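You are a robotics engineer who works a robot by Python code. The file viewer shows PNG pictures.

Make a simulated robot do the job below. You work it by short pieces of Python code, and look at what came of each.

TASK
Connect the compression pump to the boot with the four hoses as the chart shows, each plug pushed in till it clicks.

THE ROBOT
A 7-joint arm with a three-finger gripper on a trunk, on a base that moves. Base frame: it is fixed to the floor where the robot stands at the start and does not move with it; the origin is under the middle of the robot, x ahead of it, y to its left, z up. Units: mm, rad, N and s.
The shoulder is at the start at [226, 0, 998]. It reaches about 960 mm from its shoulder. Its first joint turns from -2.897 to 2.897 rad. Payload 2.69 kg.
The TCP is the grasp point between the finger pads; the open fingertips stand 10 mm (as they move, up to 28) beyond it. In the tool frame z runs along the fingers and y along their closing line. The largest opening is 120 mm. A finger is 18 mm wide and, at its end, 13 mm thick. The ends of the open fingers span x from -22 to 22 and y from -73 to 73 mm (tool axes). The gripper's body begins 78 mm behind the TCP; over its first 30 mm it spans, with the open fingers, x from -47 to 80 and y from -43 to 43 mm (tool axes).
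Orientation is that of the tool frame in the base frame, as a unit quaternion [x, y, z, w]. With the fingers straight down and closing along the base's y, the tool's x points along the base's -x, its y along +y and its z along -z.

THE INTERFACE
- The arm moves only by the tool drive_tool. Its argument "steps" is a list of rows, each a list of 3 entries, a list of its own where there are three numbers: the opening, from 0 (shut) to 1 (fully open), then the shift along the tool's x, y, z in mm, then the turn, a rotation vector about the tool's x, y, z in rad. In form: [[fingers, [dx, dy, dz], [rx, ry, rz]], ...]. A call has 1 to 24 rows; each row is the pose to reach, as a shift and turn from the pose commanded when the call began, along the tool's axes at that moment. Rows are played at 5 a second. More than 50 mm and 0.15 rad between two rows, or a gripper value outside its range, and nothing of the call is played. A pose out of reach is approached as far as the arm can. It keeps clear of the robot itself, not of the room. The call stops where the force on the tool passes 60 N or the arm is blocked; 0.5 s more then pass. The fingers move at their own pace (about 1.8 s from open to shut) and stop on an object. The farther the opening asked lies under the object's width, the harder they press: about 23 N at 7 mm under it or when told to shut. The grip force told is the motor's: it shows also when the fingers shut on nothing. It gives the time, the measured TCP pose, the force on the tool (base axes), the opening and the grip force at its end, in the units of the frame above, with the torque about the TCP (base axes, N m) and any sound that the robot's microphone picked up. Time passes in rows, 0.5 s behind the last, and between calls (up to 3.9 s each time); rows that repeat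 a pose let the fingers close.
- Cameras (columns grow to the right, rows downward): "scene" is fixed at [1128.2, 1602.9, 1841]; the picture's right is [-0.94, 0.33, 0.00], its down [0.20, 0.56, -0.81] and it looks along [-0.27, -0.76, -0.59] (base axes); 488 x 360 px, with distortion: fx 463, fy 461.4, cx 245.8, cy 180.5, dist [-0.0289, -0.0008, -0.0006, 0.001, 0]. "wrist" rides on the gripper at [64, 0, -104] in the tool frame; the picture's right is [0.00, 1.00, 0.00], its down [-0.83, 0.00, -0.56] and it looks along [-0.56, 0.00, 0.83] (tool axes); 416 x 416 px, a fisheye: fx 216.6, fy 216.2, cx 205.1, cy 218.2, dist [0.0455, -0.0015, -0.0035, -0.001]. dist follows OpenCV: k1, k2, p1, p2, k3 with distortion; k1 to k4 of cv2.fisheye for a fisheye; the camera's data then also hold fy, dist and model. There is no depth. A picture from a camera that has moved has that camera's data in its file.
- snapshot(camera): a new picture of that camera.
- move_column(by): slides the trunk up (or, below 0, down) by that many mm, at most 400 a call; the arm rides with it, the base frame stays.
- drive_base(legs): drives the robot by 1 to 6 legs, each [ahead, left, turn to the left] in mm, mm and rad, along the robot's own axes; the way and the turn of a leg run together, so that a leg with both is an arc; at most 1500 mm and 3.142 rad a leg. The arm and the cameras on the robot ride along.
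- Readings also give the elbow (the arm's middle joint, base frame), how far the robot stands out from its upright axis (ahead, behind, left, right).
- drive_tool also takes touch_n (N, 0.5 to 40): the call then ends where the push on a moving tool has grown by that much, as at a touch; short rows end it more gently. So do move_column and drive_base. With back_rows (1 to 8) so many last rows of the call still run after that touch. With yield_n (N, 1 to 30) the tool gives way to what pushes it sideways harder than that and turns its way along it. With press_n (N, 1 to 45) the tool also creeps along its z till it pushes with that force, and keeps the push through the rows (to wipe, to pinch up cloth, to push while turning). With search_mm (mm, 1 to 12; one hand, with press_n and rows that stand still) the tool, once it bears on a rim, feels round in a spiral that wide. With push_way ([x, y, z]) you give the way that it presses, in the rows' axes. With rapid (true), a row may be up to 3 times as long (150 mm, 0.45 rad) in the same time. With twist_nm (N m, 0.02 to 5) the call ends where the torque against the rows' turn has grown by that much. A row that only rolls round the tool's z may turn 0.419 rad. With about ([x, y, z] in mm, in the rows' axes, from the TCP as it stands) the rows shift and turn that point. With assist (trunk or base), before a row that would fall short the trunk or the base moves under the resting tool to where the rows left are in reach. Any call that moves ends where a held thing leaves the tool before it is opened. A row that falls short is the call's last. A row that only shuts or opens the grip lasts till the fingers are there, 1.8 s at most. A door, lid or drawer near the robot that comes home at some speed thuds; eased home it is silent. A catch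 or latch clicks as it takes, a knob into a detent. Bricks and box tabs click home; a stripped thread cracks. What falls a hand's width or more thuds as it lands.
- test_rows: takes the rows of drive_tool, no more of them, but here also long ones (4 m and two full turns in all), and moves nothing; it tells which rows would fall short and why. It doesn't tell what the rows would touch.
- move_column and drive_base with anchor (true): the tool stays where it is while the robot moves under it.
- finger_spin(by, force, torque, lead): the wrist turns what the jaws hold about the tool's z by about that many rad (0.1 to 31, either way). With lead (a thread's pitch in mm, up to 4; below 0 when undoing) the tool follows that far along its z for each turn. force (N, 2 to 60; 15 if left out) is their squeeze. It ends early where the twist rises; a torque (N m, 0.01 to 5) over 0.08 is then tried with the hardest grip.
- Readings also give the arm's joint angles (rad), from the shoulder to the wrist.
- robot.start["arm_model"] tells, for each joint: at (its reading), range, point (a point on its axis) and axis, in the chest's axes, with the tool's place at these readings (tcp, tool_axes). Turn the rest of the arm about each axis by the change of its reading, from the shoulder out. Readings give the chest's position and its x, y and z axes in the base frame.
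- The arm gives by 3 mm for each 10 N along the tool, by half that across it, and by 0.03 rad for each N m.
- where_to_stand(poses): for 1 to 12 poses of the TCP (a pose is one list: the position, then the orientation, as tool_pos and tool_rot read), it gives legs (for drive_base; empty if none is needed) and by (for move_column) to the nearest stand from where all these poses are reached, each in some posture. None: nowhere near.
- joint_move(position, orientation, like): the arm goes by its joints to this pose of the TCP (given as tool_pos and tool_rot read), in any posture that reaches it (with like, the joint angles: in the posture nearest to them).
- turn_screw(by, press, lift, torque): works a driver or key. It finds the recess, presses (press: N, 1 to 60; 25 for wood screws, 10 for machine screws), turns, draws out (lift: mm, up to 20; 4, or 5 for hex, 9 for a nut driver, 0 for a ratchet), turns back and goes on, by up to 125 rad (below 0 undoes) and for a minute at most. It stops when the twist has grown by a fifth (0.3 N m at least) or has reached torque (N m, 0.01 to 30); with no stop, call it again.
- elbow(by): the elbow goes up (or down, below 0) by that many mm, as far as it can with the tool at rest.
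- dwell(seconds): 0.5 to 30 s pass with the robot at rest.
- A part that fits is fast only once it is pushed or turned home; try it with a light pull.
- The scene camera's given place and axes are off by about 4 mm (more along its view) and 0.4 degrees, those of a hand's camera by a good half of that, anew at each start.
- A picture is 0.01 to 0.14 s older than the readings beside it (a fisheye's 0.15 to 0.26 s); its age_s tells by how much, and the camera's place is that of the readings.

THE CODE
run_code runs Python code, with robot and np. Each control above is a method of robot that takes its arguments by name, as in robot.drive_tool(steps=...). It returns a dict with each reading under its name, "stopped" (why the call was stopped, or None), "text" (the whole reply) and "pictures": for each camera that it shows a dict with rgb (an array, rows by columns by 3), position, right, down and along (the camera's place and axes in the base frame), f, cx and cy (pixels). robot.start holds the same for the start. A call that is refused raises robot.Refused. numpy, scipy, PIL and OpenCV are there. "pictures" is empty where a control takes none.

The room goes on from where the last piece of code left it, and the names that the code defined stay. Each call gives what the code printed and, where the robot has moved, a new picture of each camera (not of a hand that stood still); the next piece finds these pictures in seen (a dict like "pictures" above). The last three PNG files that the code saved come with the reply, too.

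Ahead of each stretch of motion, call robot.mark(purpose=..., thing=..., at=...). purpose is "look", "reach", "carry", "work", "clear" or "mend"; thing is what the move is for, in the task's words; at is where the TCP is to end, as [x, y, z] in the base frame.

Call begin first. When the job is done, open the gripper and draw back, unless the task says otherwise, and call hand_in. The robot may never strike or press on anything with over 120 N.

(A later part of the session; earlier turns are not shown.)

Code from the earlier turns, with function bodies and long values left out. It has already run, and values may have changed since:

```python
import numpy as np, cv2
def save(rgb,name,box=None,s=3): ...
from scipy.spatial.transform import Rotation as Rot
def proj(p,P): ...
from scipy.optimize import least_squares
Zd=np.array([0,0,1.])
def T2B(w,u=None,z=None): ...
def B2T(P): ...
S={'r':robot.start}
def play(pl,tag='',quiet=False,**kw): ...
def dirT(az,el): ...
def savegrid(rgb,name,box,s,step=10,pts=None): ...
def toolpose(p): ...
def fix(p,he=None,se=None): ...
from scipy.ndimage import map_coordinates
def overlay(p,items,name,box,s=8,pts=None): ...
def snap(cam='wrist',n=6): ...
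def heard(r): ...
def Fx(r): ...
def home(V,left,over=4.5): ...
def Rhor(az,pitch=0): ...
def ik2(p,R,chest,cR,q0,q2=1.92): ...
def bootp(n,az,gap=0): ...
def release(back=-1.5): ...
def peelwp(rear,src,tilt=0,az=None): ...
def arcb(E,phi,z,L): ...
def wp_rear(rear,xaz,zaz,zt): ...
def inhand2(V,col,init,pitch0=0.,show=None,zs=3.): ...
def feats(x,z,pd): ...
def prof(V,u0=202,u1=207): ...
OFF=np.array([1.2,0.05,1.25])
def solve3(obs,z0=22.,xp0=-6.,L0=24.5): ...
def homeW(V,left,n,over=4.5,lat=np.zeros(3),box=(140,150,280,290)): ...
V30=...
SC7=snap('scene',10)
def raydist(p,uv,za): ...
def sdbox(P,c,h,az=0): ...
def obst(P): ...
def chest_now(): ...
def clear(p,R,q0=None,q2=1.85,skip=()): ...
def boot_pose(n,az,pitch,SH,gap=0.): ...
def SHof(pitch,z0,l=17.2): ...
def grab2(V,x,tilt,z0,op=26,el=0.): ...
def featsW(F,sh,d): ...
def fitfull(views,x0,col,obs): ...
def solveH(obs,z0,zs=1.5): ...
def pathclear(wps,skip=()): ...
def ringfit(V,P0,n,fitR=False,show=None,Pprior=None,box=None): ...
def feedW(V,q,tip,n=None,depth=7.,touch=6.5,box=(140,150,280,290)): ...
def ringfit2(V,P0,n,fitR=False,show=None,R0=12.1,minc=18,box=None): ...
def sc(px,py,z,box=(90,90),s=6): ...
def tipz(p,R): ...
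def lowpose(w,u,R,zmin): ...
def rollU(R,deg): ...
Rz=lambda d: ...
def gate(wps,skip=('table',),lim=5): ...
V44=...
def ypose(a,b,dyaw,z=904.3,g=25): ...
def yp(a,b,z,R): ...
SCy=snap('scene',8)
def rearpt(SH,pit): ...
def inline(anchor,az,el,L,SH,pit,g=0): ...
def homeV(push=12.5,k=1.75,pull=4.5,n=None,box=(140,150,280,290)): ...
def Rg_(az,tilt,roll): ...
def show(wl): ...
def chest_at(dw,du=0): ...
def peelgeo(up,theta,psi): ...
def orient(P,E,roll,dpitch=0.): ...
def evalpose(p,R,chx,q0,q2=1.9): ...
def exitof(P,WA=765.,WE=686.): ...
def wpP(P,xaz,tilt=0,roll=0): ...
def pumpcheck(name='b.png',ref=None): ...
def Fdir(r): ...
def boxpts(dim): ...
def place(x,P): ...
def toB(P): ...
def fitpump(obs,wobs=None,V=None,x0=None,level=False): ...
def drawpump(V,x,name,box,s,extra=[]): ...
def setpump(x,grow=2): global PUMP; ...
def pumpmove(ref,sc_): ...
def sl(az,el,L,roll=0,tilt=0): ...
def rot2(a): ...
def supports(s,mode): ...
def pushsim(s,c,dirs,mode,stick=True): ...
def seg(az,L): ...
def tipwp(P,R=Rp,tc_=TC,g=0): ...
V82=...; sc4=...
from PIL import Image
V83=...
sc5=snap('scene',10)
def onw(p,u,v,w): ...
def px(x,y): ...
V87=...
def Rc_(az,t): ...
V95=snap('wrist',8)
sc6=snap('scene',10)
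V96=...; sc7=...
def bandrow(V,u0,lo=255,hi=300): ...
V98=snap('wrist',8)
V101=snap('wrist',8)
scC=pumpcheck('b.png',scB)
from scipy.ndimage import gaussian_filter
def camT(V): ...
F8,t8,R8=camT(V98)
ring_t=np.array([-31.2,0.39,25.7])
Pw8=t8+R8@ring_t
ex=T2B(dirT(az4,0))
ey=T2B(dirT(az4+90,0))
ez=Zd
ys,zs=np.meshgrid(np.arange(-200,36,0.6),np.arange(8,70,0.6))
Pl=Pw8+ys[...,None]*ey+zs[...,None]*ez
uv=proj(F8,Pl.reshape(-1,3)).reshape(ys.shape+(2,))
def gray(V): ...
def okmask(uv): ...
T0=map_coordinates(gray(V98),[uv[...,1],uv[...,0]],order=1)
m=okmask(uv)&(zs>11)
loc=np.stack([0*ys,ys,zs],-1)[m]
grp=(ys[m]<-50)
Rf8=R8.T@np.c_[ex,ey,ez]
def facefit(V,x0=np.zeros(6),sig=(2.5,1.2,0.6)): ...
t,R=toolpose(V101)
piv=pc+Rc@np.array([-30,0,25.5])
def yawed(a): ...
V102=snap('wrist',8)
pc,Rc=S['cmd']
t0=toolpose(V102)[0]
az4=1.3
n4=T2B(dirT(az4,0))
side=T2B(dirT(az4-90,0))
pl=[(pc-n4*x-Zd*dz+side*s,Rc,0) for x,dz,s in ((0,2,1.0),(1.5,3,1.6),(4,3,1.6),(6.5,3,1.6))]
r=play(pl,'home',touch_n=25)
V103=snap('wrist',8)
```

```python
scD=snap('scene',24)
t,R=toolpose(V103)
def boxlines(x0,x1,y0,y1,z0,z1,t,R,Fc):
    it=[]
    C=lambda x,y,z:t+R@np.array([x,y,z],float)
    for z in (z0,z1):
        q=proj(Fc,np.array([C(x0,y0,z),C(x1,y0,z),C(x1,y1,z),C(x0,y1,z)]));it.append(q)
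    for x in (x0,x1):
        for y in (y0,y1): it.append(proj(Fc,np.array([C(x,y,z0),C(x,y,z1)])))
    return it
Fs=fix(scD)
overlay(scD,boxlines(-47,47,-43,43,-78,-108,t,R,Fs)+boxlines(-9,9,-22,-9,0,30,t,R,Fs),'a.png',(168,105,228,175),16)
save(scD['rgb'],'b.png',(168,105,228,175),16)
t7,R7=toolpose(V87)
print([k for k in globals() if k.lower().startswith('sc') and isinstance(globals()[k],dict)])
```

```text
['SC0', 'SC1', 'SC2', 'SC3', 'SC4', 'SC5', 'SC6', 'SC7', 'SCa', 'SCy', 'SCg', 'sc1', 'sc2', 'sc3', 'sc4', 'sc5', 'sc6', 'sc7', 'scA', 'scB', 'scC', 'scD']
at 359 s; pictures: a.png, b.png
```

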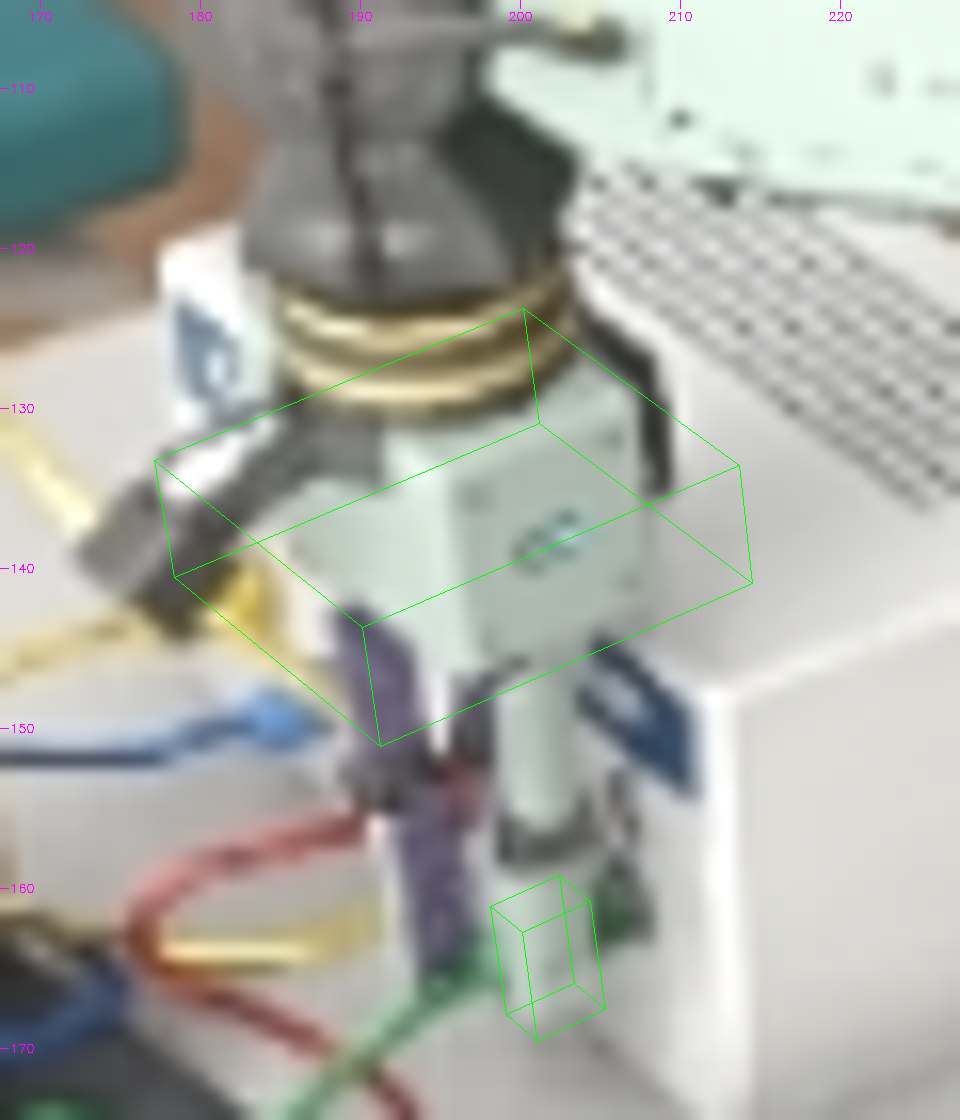

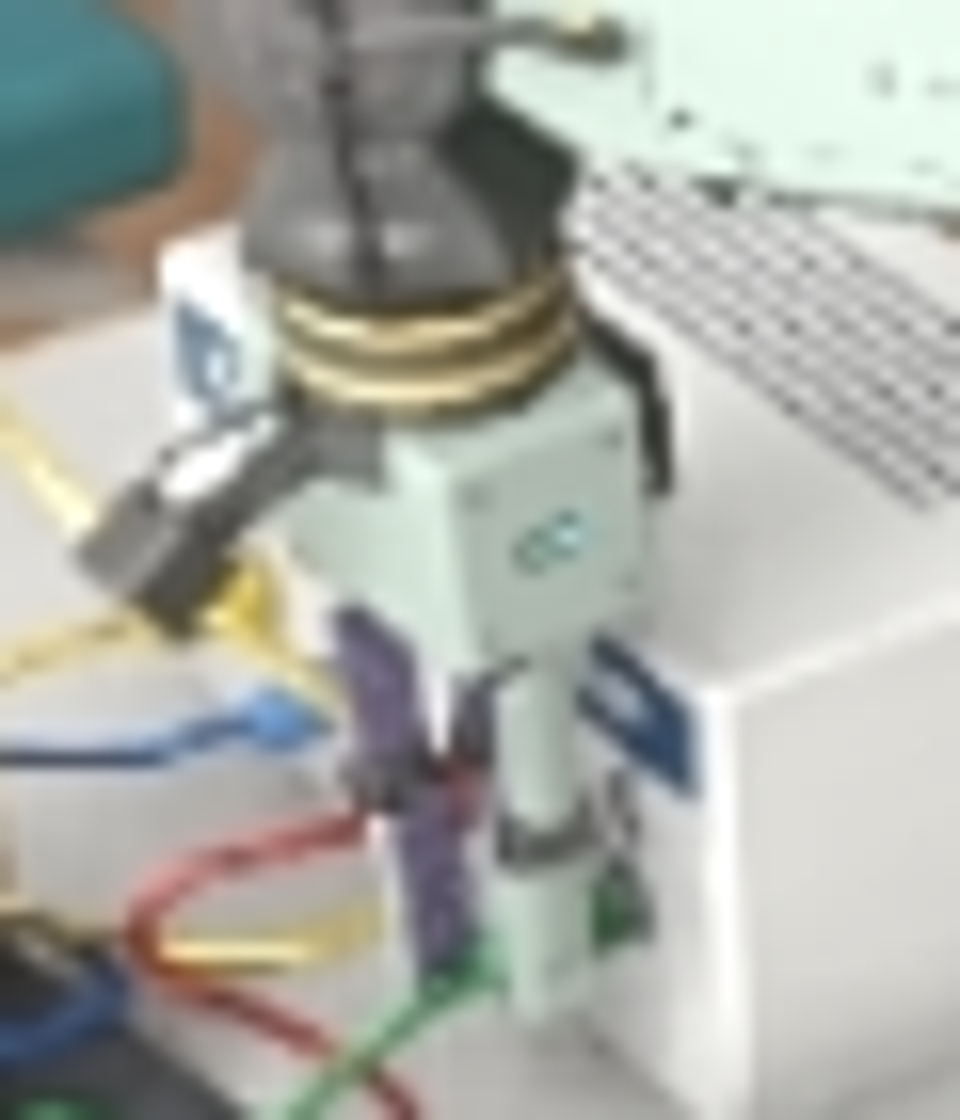

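```python
ims=[]
for sc_,V in ((sc4,V82),(sc5,V83),(sc6,V95),(sc7,V96)):
    t_,R_=toolpose(V);Fs=fix(sc_);c=proj(Fs,t_+R_@np.array([0,0,-80.]))[0]
    box=(int(c[0])-22,int(c[1])-24,int(c[0])+22,int(c[1])+22)
    overlay(sc_,boxlines(-47,-25,-20,20,-82,-135,t_,R_,Fs),'t.png',box,12); a=np.array(Image.open('t.png').convert('RGB'))
    save(sc_['rgb'],'t.png',box,12); b=np.array(Image.open('t.png').convert('RGB'))
    ims.append(np.vstack([a,b]))
Image.fromarray(np.hstack(ims)).save('a.png')
ims=[]
for k in ['SC0','SC1','SC2','SC3','SC4','SC5','SC6','SC7','SCa','SCy','SCg','sc1']:
    im=np.clip(np.asarray(globals()[k]['rgb'],float),0,255).astype(np.uint8)[20:240,100:340].copy();im=cv2.resize(im,None,fx=2,fy=2,interpolation=cv2.INTER_CUBIC);cv2.putText(im,k,(5,20),0,0.7,(255,0,255),2);ims.append(im)
Image.fromarray(np.vstack([np.hstack(ims[i:i+4]) for i in range(0,12,4)])).save('b.png')
import os; os.remove('t.png')
```

```text
at 359 s; pictures: b.png
```

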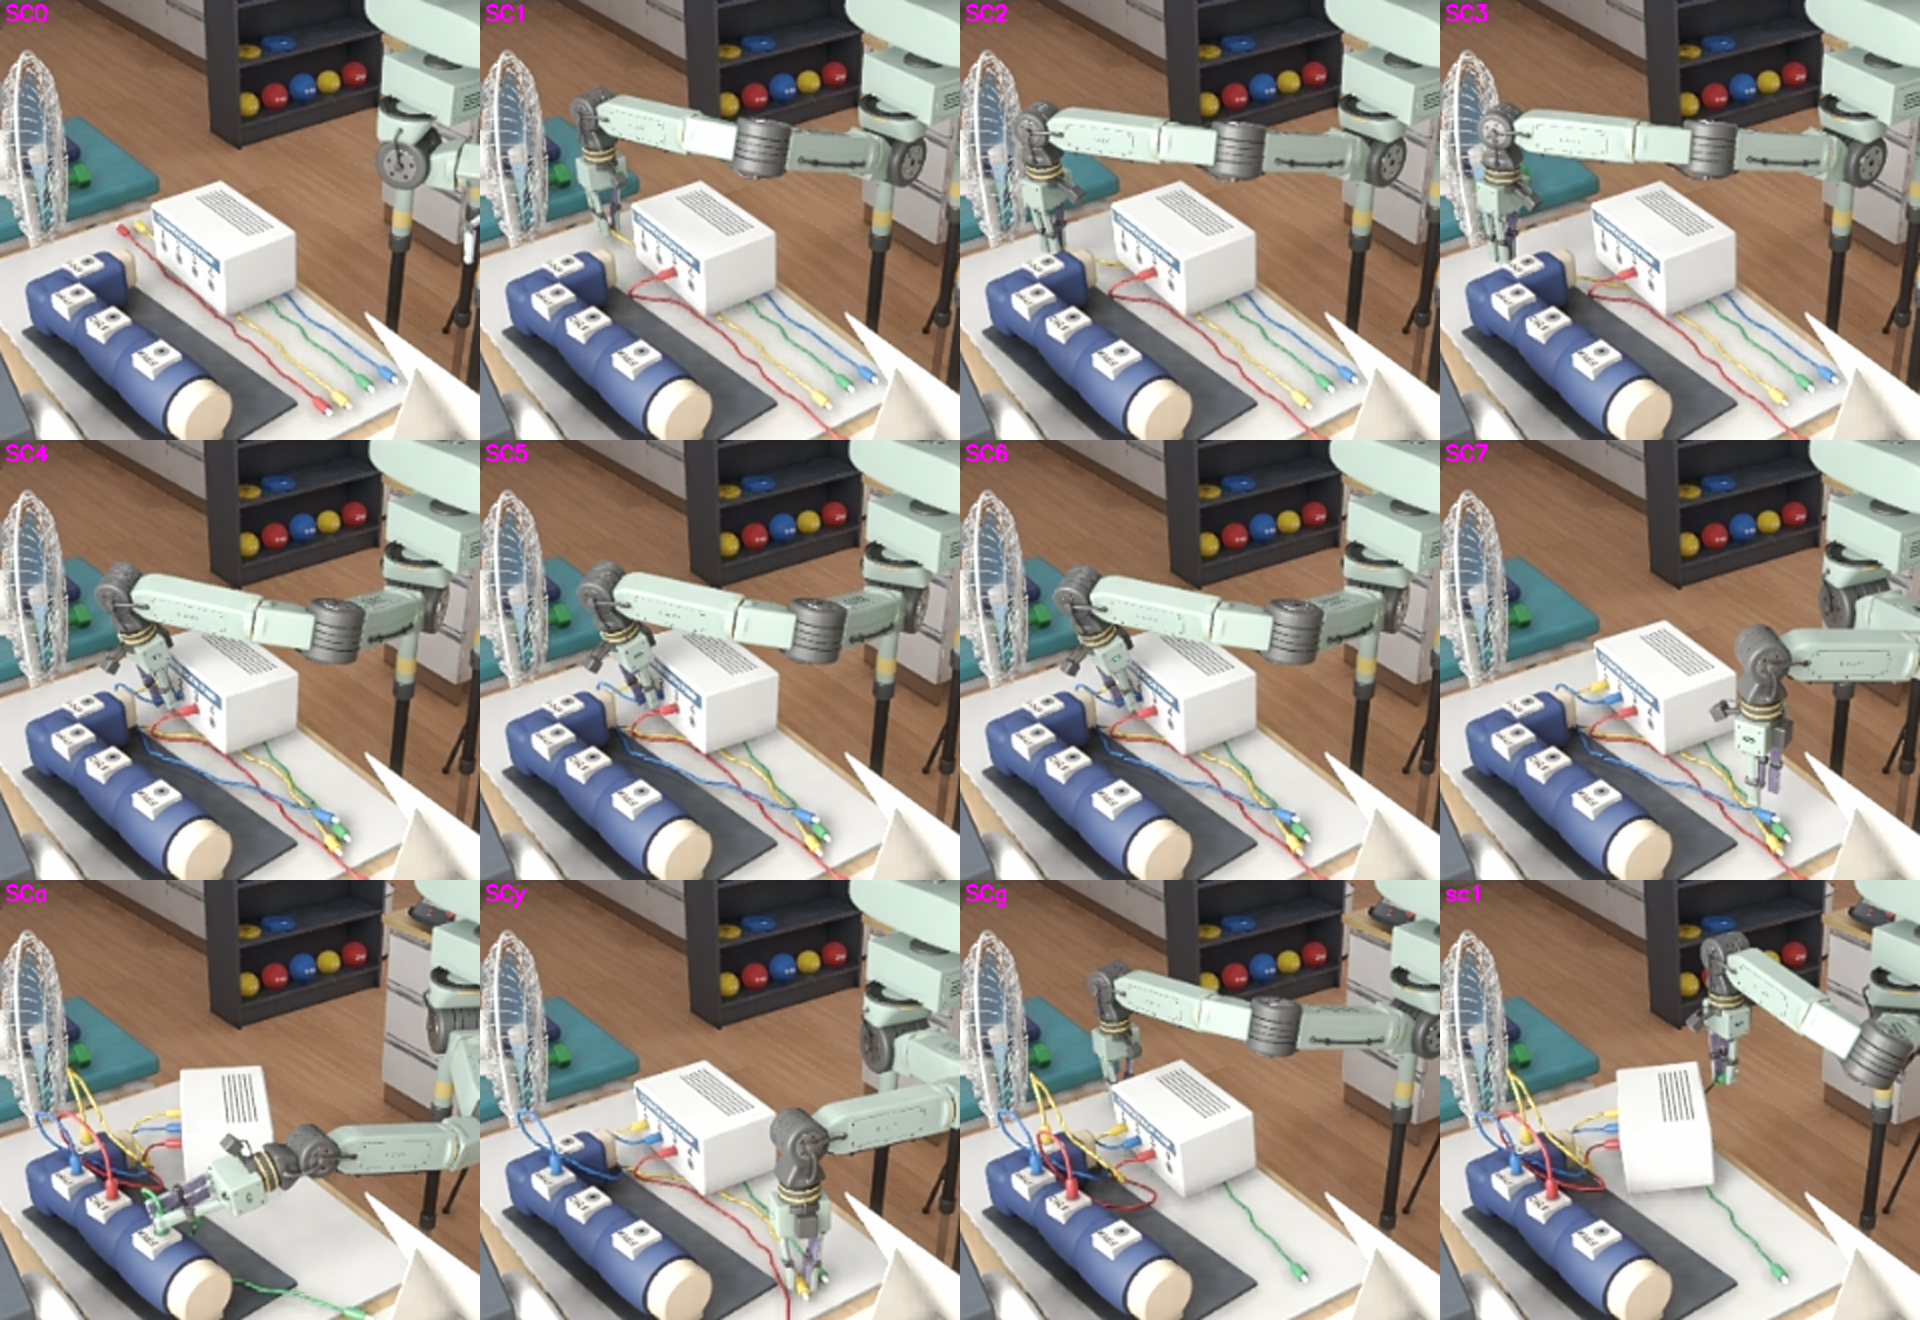

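```python
import io
def ovl(sc_,items,box,s):
    im=np.clip(np.asarray(sc_['rgb'],float),0,255).astype(np.uint8)[box[1]:box[3],box[0]:box[2]]
    im=np.ascontiguousarray(cv2.resize(im,None,fx=s,fy=s,interpolation=cv2.INTER_CUBIC));im0=im.copy()
    for q in items:
        pts=((np.array(q)-box[:2]+.5)*s).astype(np.int32);cv2.polylines(im,[pts],len(pts)>2,(255,0,0),1)
    return im,im0
ims=[]
for sc_,V in ((SC7,V30),(SCy,V44),(sc6,V95),(sc4,V82)):
    t_,R_=toolpose(V);Fs=fix(sc_);c=proj(Fs,t_+R_@np.array([0,0,-80.]))[0]
    box=np.array((int(c[0])-20,int(c[1])-22,int(c[0])+20,int(c[1])+22))
    a,b=ovl(sc_,boxlines(-47,-25,-17,17,-95,-135,t_,R_,Fs)+boxlines(-25,25,-43,43,-78,-135,t_,R_,Fs)[:1],box,12)
    ims.append(np.vstack([a,b]))
Image.fromarray(np.hstack(ims)).save('a.png')
```

```text
at 359 s; pictures: a.png
```

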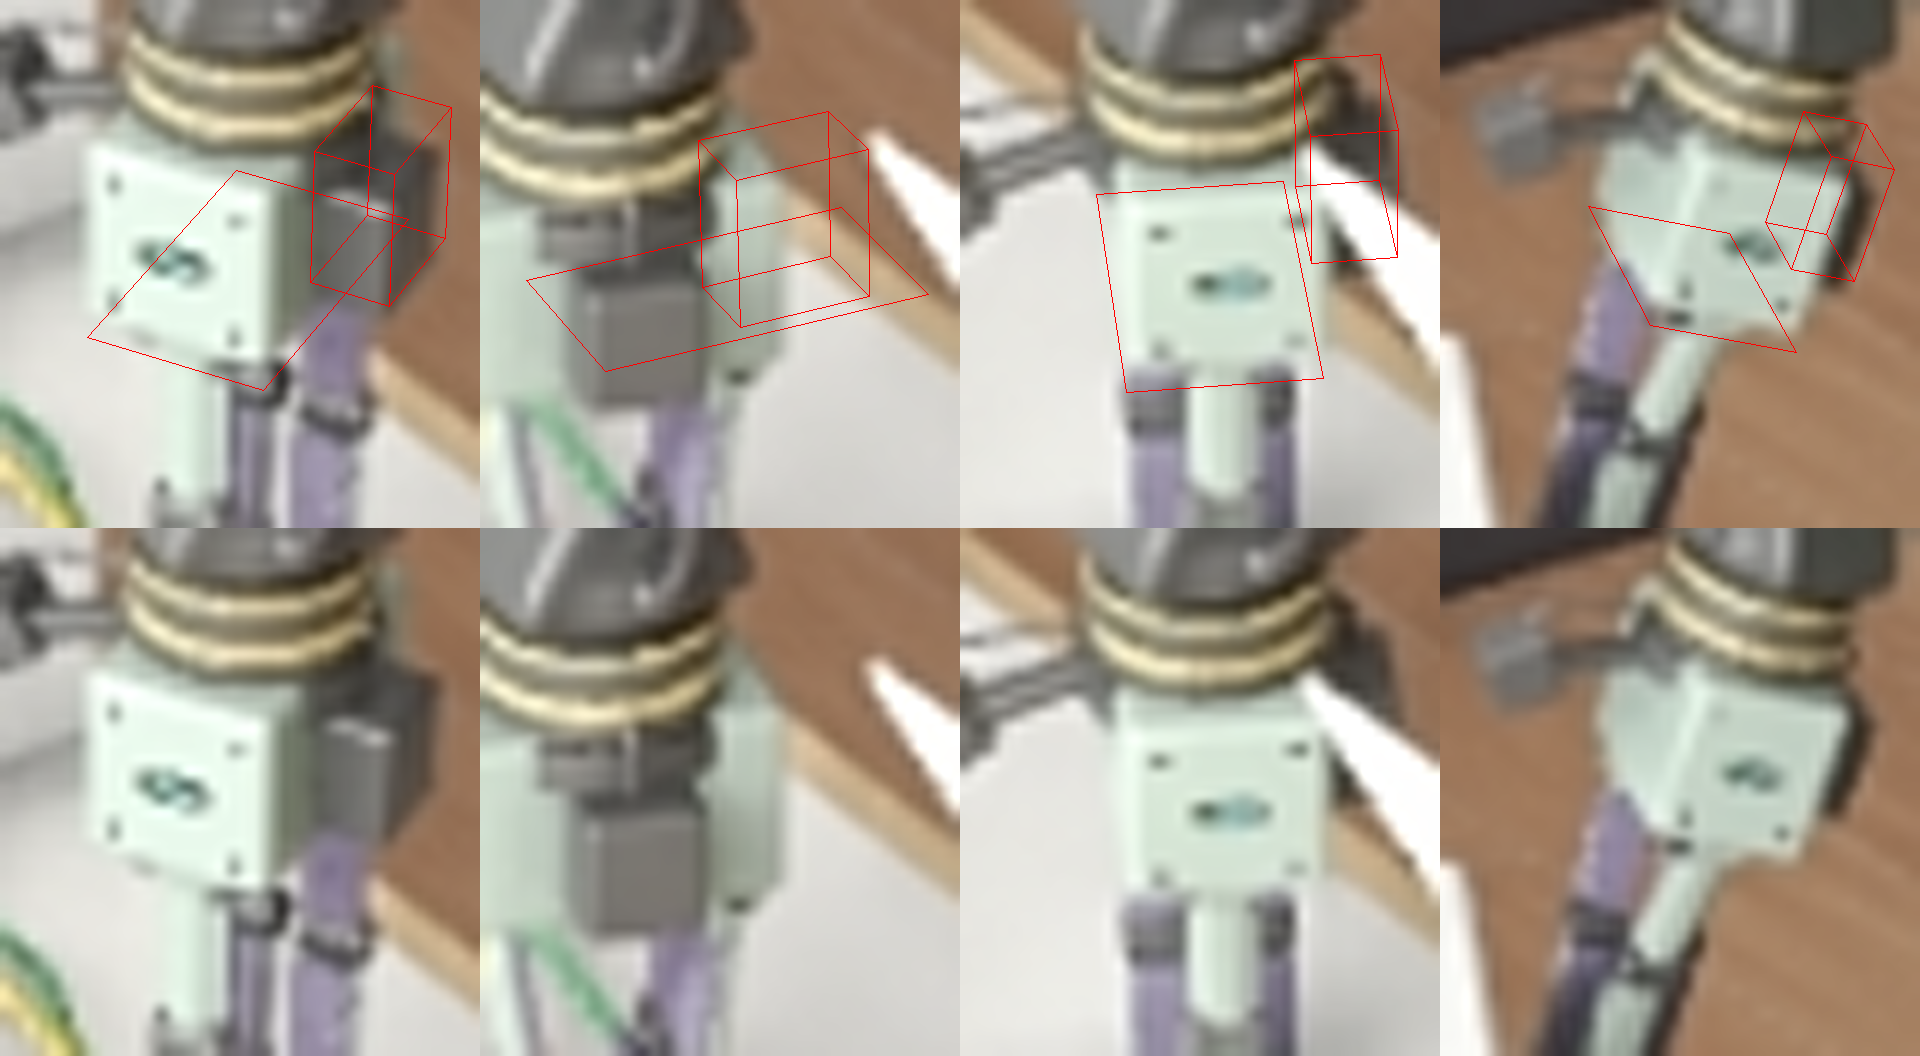

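```python
def solve2(j,s,z0=23.8):
    def f(x):
        z=z0+(-6-x[0])*np.tan(np.radians(x[1]));return (feats(x[0],z,x[1])+OFF)[:2]-[j,s]
    x=least_squares(f,[-23,0]).x;z=z0+(-6-x[0])*np.tan(np.radians(x[1]));print('shoulder',round(x[0],1),round(z,1),'pitch',round(x[1],1));return x[0],z,x[1]
solve2(181.4,227.7);solve2(181.3,229.0);solve2(178.4,229.2)
ims=[]
for k in ['V96','V98','V101','V102','V103']:
    im=np.clip(np.asarray(globals()[k]['rgb'],float),0,255).astype(np.uint8)[168:245,185:225]
    im=np.ascontiguousarray(cv2.resize(im,None,fx=9,fy=9,interpolation=cv2.INTER_CUBIC))
    for y in range(170,245,5): cv2.line(im,(0,int((y-168+.5)*9)),(15,int((y-168+.5)*9)),(255,0,255),1);cv2.putText(im,str(y),(16,int((y-168+.5)*9)+4),0,0.35,(255,0,255),1)
    ims.append(im)
Image.fromarray(np.hstack(ims)).save('a.png')
savegrid(scD['rgb'],'b.png',(170,105,260,185),12,step=5)
```

```text
shoulder -24.2 25.3 pitch 4.7
shoulder -25.0 24.1 pitch 0.9
shoulder -24.5 21.2 pitch -8.0
at 359 s; pictures: a.png, b.png
```

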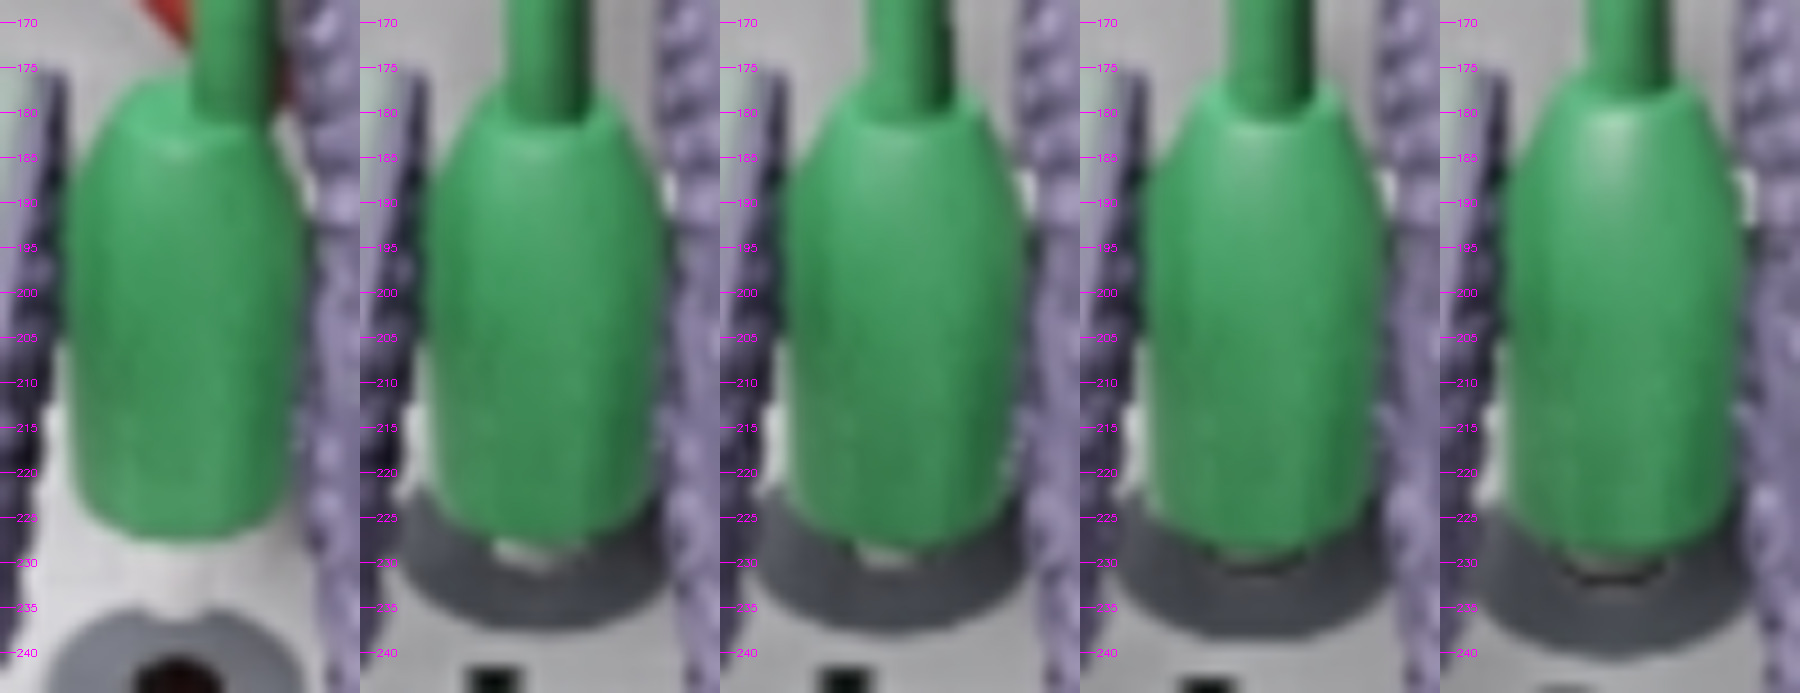

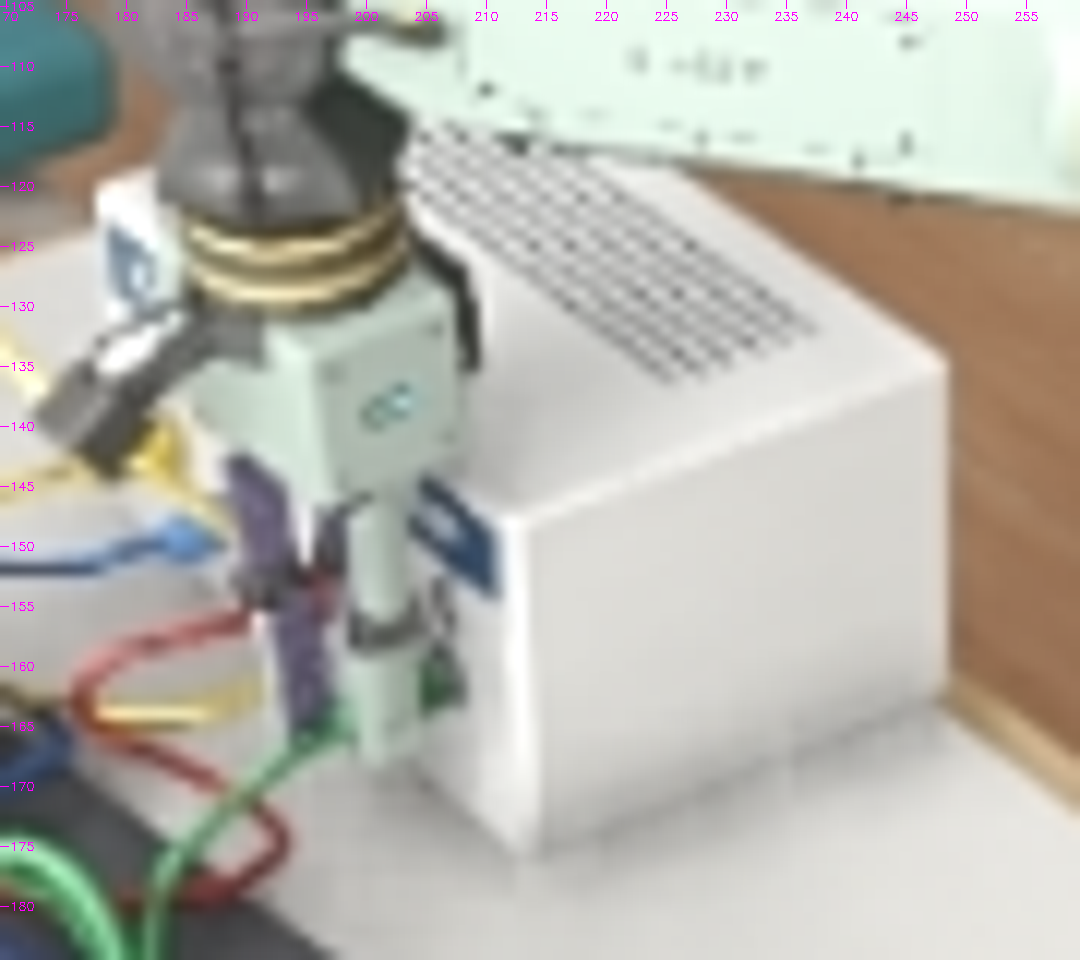

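```python
pc,Rc=S['cmd'];t0=toolpose(V103)[0]
robot.mark(purpose='mend',thing='green plug',at=(pc+n4*3+Zd*8).round().tolist())
piv=pc+Rc@np.array([-30,0,25.5])
pl=[]
for x,dz,a in ((2.8,1,0.3),(3.2,4,0.6),(3.2,7,0.9),(3.2,9.5,1.1),(3.2,9.5,1.1),(3.2,9.5,1.1)):
    p_,R_=yawed(a);pl.append((p_+n4*x+Zd*dz-side*0.7,R_,0))
r=play(pl,'level',touch_n=25)
V104=snap('wrist',8); savegrid(V104['rgb'],'w.png',(180,170,230,280),10,step=5); V104['cmd']=S['cmd']
print('moved',B2T(toolpose(V104)[0]-t0)); print(facefit(V104,[2,0,-1.5,0,0,0.]))
```

```text
stop: None | T [866.154  17.734 941.6  ] | F(T) [ 2.289  1.846 -5.   ] | tq [0.05, -0.17, -0.02] | gap 17.9 22.9 | q [-0.866, 1.899, 1.501, 1.698, 1.185, 1.639, -0.888] | elbow [ 621.419  266.052 1157.5  ]
   >> mean force: [1.28, 2.0, -5.6]
   >> joints allow a turn about the tool's z of: [3.84, -2.094]
moved [-0.057 -0.25   3.893]
(array([ 1.406,  0.196,  1.858, -0.02 ,  0.449,  0.215]), np.float64(6.969310801150387))
at 360 s; pictures: scene, wrist, w.png
```

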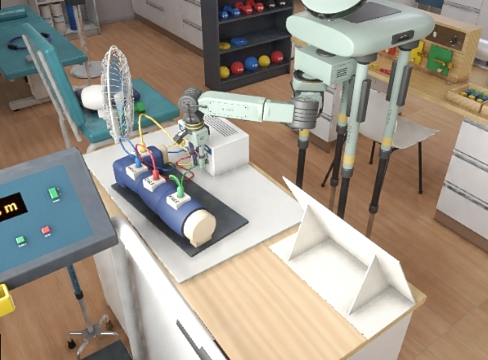

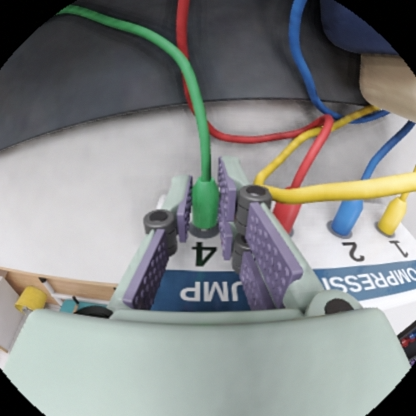

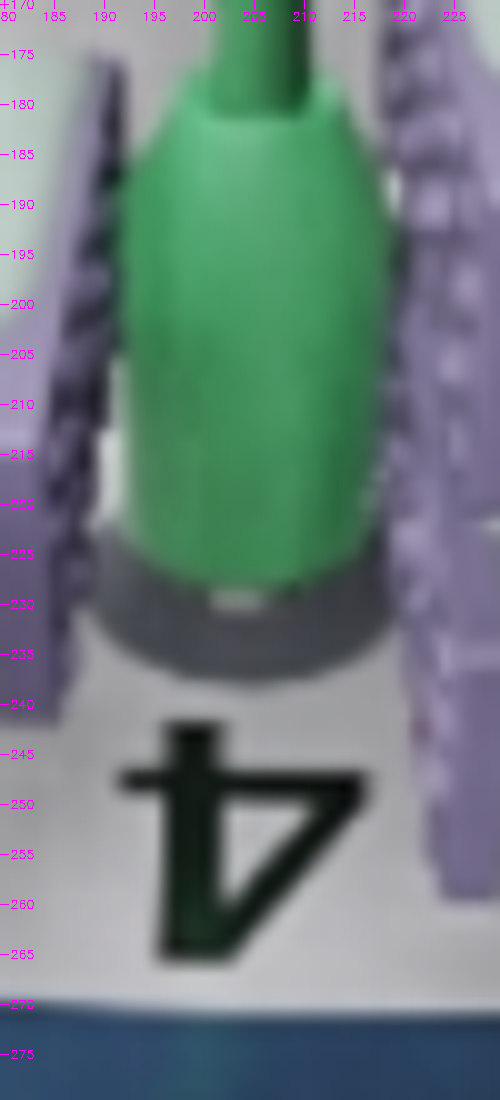

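```python
pc,Rc=S['cmd'];t0=toolpose(V104)[0]
az4=2.3; n4=T2B(dirT(az4,0)); side=T2B(dirT(az4-90,0))
scE=snap('scene',8)
r=play([(pc+n4*x-Zd*0.5-side*0.2,Rc,0) for x in (2.5,5,7.5,7.5,7.5)],'draw',touch_n=25)
V105=snap('wrist',8); savegrid(V105['rgb'],'w.png',(180,170,230,280),10,step=5); V105['cmd']=S['cmd']
print('moved',B2T(toolpose(V105)[0]-t0)); print(facefit(V105,[-1,0,1,0,0,0.]))
scF=pumpcheck('b.png',scE)
```

```text
stop: None | T [871.898  16.732 942.4  ] | F(T) [-2.075  0.379 -2.3  ] | tq [-0.02, -0.03, 0.01] | gap 17.9 22.7 | q [-0.85, 1.897, 1.506, 1.669, 1.183, 1.646, -0.876] | elbow [ 622.814  263.267 1154.5  ]
   >> mean force: [-3.23, -0.89, -2.42]
   >> joints allow a turn about the tool's z of: [3.84, -2.269]
moved [ 5.363 -0.095  2.414]
(array([-1.78 ,  0.313,  0.464,  0.092, -0.209, -0.238]), np.float64(8.137752364175347))
port4 [-0.149, 0.072] vents [-0.122, 0.26] band [-1.443, 0.112] right edge [-0.072, 0.199] green+ [-0.0, 0.367]
at 361 s; pictures: scene, wrist, w.png, b.png
```

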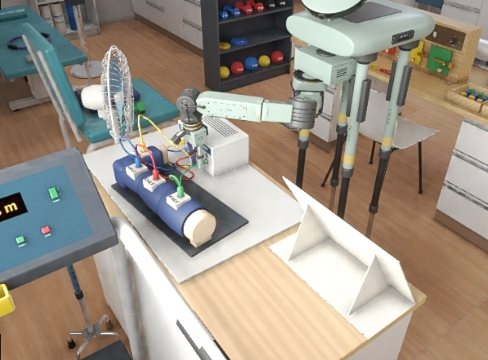

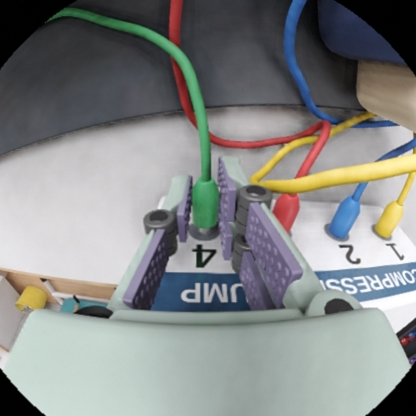

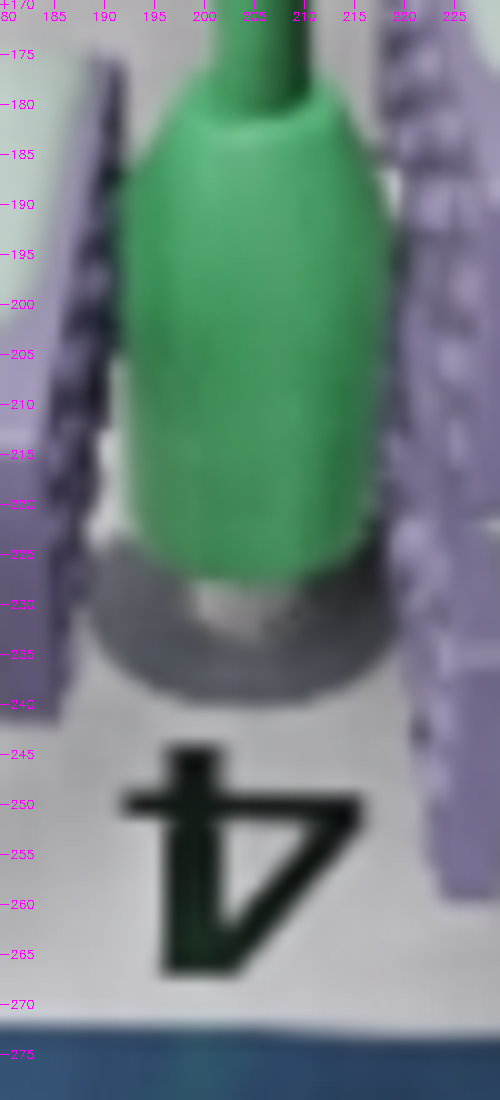

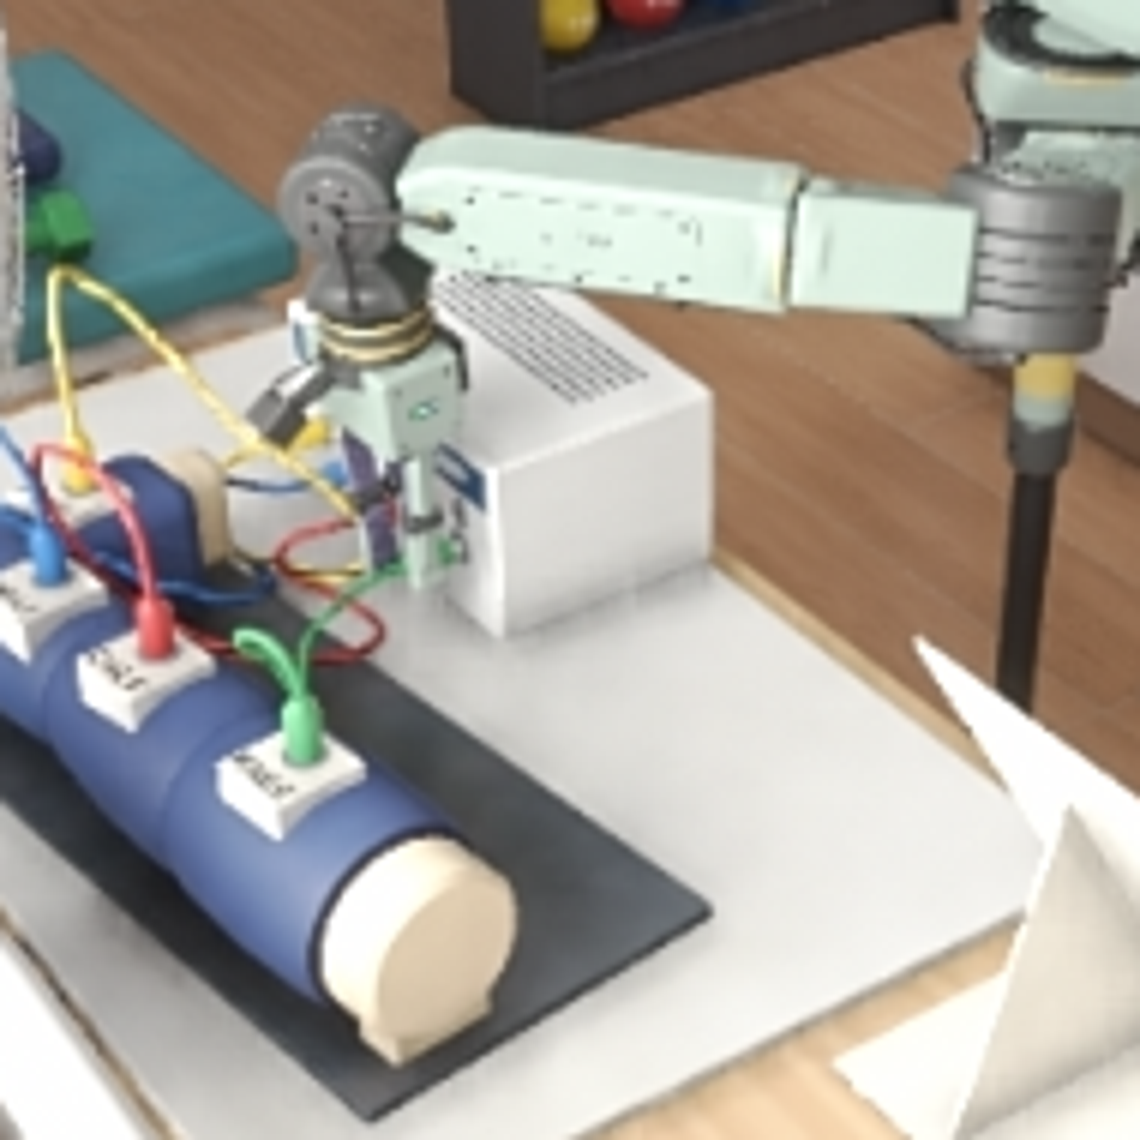

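```python
def simpush(rowsmm,gap0,P,meff=1.1,Ff=7.3,tau=0.05,tk=0.08,M=6.,interp=True):
    dt=2e-4;k=2600.;c=k*tk;T=0.2*len(rowsmm)+0.8
    tr=np.arange(len(rowsmm)+1)*0.2;R_=np.r_[0,rowsmm]/1000
    aims=np.interp(np.arange(0,T+0.2,0.1),tr,R_)
    x=v=xp=vp=f=0.;lat=False;gmin=gap0;vmax=0;Fmax=0;xmax=0
    for i in range(int(T/dt)):
        t=i*dt;j=int(t/0.1);a=aims[j]+(aims[j+1]-aims[j])*((t/0.1-j) if interp else 1)
        f+=(a-f)*dt/tau
        gap=gap0-(x-xp)*1000;gmin=min(gmin,gap)
        Fa=k*(f-x)-c*v
        if gap<2.8: lat=True
        lim=200 if lat else np.interp(gap,[3.0,4.9,6.4,8.5,13.5,14],[P,9.1,7.2,3,3,0])
        # impulse form
        vfree=v+Fa/M*dt;fr=np.clip(vp*meff/dt,-Ff,Ff) if abs(vp)>1e-9 else 0
        Fs=(vfree-vp+ (Ff*np.sign(vp) if abs(vp)>1e-6 else 0)/meff*dt)/(dt/M+dt/meff)
        if abs(vp)<=1e-6:
            F0=vfree*M/dt
            Fs=F0 if abs(F0)<=Ff else (vfree+Ff*np.sign(F0)/meff*dt)/(dt/M+dt/meff)
        F=np.clip(Fs,-(200 if lat else 3),lim)
        v=vfree-F/M*dt;vn=vp+F/meff*dt;vp=np.sign(vn)*max(abs(vn)-Ff/meff*dt,0)
        x+=v*dt;xp+=vp*dt;vmax=max(vmax,v);xmax=max(xmax,xp)
    return lat,round(gmin,1),round(xmax*1000,1),round(vmax*1000)
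for model in (dict(tau=0.05,tk=0.08),dict(tau=0.02,tk=0.11),dict(tau=0.1,tk=0.1,interp=False)):
    print(model)
    for gap0,L in ((11.5,25),(11.5,35),(11.5,45),(20,40),(20,50),(26,50)):
        print('  gap0',gap0,'L',L,[simpush([L],gap0,P,**model) for P in (11,13,15,18)])
```

```text
{'tau': 0.05, 'tk': 0.08}
  gap0 11.5 L 25 [(False, np.float64(3.8), np.float64(14.6), 95), (False, np.float64(4.0), np.float64(14.8), 96), (False, np.float64(4.1), np.float64(14.9), 96), (False, np.float64(4.2), np.float64(15.0), 96)]
  gap0 11.5 L 35 [(False, np.float64(2.9), np.float64(23.7), 144), (False, np.float64(3.3), np.float64(24.2), 144), (False, np.float64(3.6), np.float64(24.4), 145), (False, np.float64(3.8), np.float64(24.6), 145)]
  gap0 11.5 L 45 [(True, np.float64(2.8), np.float64(33.7), 192), (True, np.float64(2.8), np.float64(33.7), 192), (False, np.float64(3.1), np.float64(34.0), 192), (False, np.float64(3.4), np.float64(34.3), 192)]
  gap0 20 L 40 [(True, np.float64(2.8), np.float64(20.1), 151), (True, np.float64(2.8), np.float64(20.1), 151), (False, np.float64(2.8), np.float64(20.2), 151), (False, np.float64(3.2), np.float64(20.5), 151)]
  gap0 20 L 50 [(True, np.float64(2.8), np.float64(30.1), 197), (True, np.float64(2.8), np.float64(30.2), 197), (True, np.float64(2.8), np.float64(30.2), 197), (True, np.float64(2.8), np.float64(30.2), 197)]
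  gap0 26 L 50 [(True, np.float64(2.8), np.float64(24.1), 201), (True, np.float64(2.8), np.float64(24.1), 201), (True, np.float64(2.8), np.float64(24.1), 201), (True, np.float64(2.8), np.float64(24.1), 201)]
{'tau': 0.02, 'tk': 0.11}
  gap0 11.5 L 25 [(False, np.float64(3.9), np.float64(14.6), 92), (False, np.float64(4.1), np.float64(14.8), 93), (False, np.float64(4.2), np.float64(14.9), 93), (False, np.float64(4.3), np.float64(14.9), 93)]
  gap0 11.5 L 35 [(False, np.float64(3.0), np.float64(23.7), 138), (False, np.float64(3.4), np.float64(24.1), 138), (False, np.float64(3.7), np.float64(24.3), 138), (False, np.float64(3.8), np.float64(24.5), 139)]
  gap0 11.5 L 45 [(True, np.float64(2.8), np.float64(33.5), 183), (False, np.float64(2.9), np.float64(33.6), 183), (False, np.float64(3.2), np.float64(33.9), 183), (False, np.float64(3.5), np.float64(34.2), 183)]
  gap0 20 L 40 [(True, np.float64(2.8), np.float64(20.0), 145), (True, np.float64(2.8), np.float64(20.0), 145), (False, np.float64(2.9), np.float64(20.1), 145), (False, np.float64(3.2), np.float64(20.4), 145)]
  gap0 20 L 50 [(True, np.float64(2.8), np.float64(30.0), 191), (True, np.float64(2.8), np.float64(30.0), 191), (True, np.float64(2.8), np.float64(30.0), 191), (True, np.float64(2.8), np.float64(30.0), 191)]
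  gap0 26 L 50 [(True, np.float64(2.8), np.float64(23.9), 192), (True, np.float64(2.7), np.float64(23.9), 192), (True, np.float64(2.8), np.float64(24.0), 192), (True, np.float64(2.8), np.float64(24.0), 192)]
{'tau': 0.1, 'tk': 0.1, 'interp': False}
  gap0 11.5 L 25 [(False, np.float64(4.2), np.float64(14.9), 72), (False, np.float64(4.3), np.float64(15.0), 72), (False, np.float64(4.4), np.float64(15.1), 72), (False, np.float64(4.4), np.float64(15.1), 72)]
  gap0 11.5 L 35 [(False, np.float64(3.4), np.float64(24.1), 111), (False, np.float64(3.7), np.float64(24.4), 111), (False, np.float64(3.9), np.float64(24.6), 111), (False, np.float64(4.0), np.float64(24.7), 112)]
  gap0 11.5 L 45 [(False, np.float64(2.8), np.float64(33.5), 149), (False, np.float64(3.3), np.float64(34.0), 149), (False, np.float64(3.6), np.float64(34.3), 149), (False, np.float64(3.8), np.float64(34.5), 149)]
  gap0 20 L 40 [(False, np.float64(2.8), np.float64(20.0), 129), (False, np.float64(3.2), np.float64(20.4), 129), (False, np.float64(3.4), np.float64(20.6), 129), (False, np.float64(3.6), np.float64(20.8), 129)]
  gap0 20 L 50 [(True, np.float64(2.8), np.float64(30.0), 156), (True, np.float64(2.8), np.float64(30.0), 156), (True, np.float64(2.8), np.float64(30.0), 156), (False, np.float64(3.1), np.float64(30.3), 156)]
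  gap0 26 L 50 [(True, np.float64(2.8), np.float64(23.9), 168), (True, np.float64(2.8), np.float64(24.0), 168), (False, np.float64(2.9), np.float64(24.1), 168), (False, np.float64(3.2), np.float64(24.4), 168)]
at 361 s; pictures: none, as the robot has not moved
```

```python
for model in (dict(tau=0.05,tk=0.08),dict(tau=0.1,tk=0.1,interp=False)):
    print(model)
    for gap0,rows in ((15,[50]),(15,[50,25]),(17,[50,25]),(20,[50,35]),(20,[50,25]),(20,[50,10]),(23,[50,25]),(23,[50,35])):
        print('  gap0',gap0,rows,[tuple(float(x) for x in simpush(rows,gap0,P,**model)) for P in (11,13,15)])
obs={'tFL':(177.3,119.8),'tBR':(248.7,134.4),'bBR':(248.5,162.4),'bFR':(213.4,176.3),'tFR':(212.6,147.9)}
X6=fitpump(obs,x0=np.array([754,-66,870,2,0,0.]),level=True); setpump(X6)
```

```text
{'tau': 0.05, 'tk': 0.08}
  gap0 15 [50] [(1.0, 2.8, 35.2, 209.0), (1.0, 2.8, 35.2, 209.0), (1.0, 2.8, 35.2, 209.0)]
  gap0 15 [50, 25] [(1.0, 2.8, 25.9, 204.0), (1.0, 2.8, 25.9, 204.0), (1.0, 2.8, 25.9, 204.0)]
  gap0 17 [50, 25] [(1.0, 2.8, 23.9, 199.0), (1.0, 2.8, 23.9, 199.0), (1.0, 2.8, 23.9, 199.0)]
  gap0 20 [50, 35] [(1.0, 2.8, 23.2, 193.0), (1.0, 2.8, 23.3, 193.0), (1.0, 2.8, 23.3, 193.0)]
  gap0 20 [50, 25] [(1.0, 2.8, 20.9, 191.0), (1.0, 2.8, 20.9, 191.0), (1.0, 2.8, 20.9, 191.0)]
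  gap0 20 [50, 10] [(1.0, 2.8, 18.4, 189.0), (1.0, 2.8, 18.4, 189.0), (1.0, 2.8, 18.4, 189.0)]
  gap0 23 [50, 25] [(1.0, 2.8, 17.8, 191.0), (1.0, 2.8, 17.9, 191.0), (1.0, 2.8, 17.9, 191.0)]
  gap0 23 [50, 35] [(1.0, 2.8, 20.2, 191.0), (1.0, 2.8, 20.2, 191.0), (1.0, 2.8, 20.2, 191.0)]
{'tau': 0.1, 'tk': 0.1, 'interp': False}
  gap0 15 [50] [(1.0, 2.8, 35.0, 161.0), (1.0, 2.8, 35.0, 161.0), (0.0, 3.0, 35.2, 161.0)]
  gap0 15 [50, 25] [(1.0, 2.8, 19.9, 159.0), (1.0, 2.8, 19.9, 159.0), (0.0, 3.0, 20.1, 160.0)]
  gap0 17 [50, 25] [(1.0, 2.8, 18.0, 154.0), (1.0, 2.8, 18.0, 154.0), (0.0, 2.9, 18.0, 154.0)]
  gap0 20 [50, 35] [(1.0, 2.8, 18.1, 156.0), (1.0, 2.8, 18.1, 156.0), (1.0, 2.8, 18.1, 156.0)]
  gap0 20 [50, 25] [(1.0, 2.8, 15.0, 156.0), (1.0, 2.8, 15.0, 156.0), (1.0, 2.8, 15.0, 156.0)]
  gap0 20 [50, 10] [(1.0, 2.8, 12.1, 156.0), (1.0, 2.8, 12.1, 156.0), (1.0, 2.8, 12.1, 156.0)]
  gap0 23 [50, 25] [(1.0, 2.8, 12.0, 164.0), (1.0, 2.8, 12.0, 164.0), (0.0, 2.8, 12.0, 164.0)]
  gap0 23 [50, 35] [(1.0, 2.8, 15.1, 164.0), (1.0, 2.8, 15.1, 164.0), (1.0, 2.8, 15.1, 164.0)]
pump [751.6, -73.2, 870.0, 0.6, -0.0, -0.0] res 1.7
   bFL [ 832.4 -196.1  870. ]
   bFR [829.7  51.3 870. ]
   bBR [670.9  49.6 870. ]
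   bBL [ 673.6 -197.8  870. ]
   centre [751.6 -73.2 929.8]
at 361 s; pictures: none, as the robot has not moved
```

```python
pc,Rc=S['cmd'];t0=toolpose(V105)[0]
az4=2.0; n4=T2B(dirT(az4,0)); side=T2B(dirT(az4-90,0))
r=play([(pc+n4*x-Zd*dz,Rc,0) for x,dz in ((4,0.8),(8.5,1.0),(8.5,1.0),(6,1.0),(4,1.0))],'set',touch_n=10)
V106=snap('wrist',8); savegrid(V106['rgb'],'w.png',(180,200,230,260),18,step=5); V106['cmd']=S['cmd']
print('moved',B2T(toolpose(V106)[0]-t0)); print(facefit(V106,[-8,0,0.5,0,0,0.]))
t,R=toolpose(V106)
ringfit2(V106,t+R@np.array([-39.5,0,26.5]),n4,R0=12.0,show='a.png')
```

```text
stop: None | T [878.009  17.393 943.4  ] | F(T) [0.149 0.893 0.1  ] | tq [-0.0, -0.01, 0.01] | gap 17.9 22.7 | q [-0.838, 1.895, 1.511, 1.648, 1.187, 1.648, -0.866] | elbow [ 628.387  259.092 1153.3  ]
   >> joints allow a turn about the tool's z of: [3.84, -2.269]
moved [ 6.447  0.435 -0.366]
(array([-8.808, -0.675,  0.58 ,  0.234,  0.123, -0.416]), np.float64(14.41960122166603))
ring [834.411  13.812 920.4  ] R 12.0 51 rms 0.25 in tool [-40.83    0.807  26.695] px [205.276 236.267]
at 363 s; pictures: scene, wrist, w.png, a.png
```

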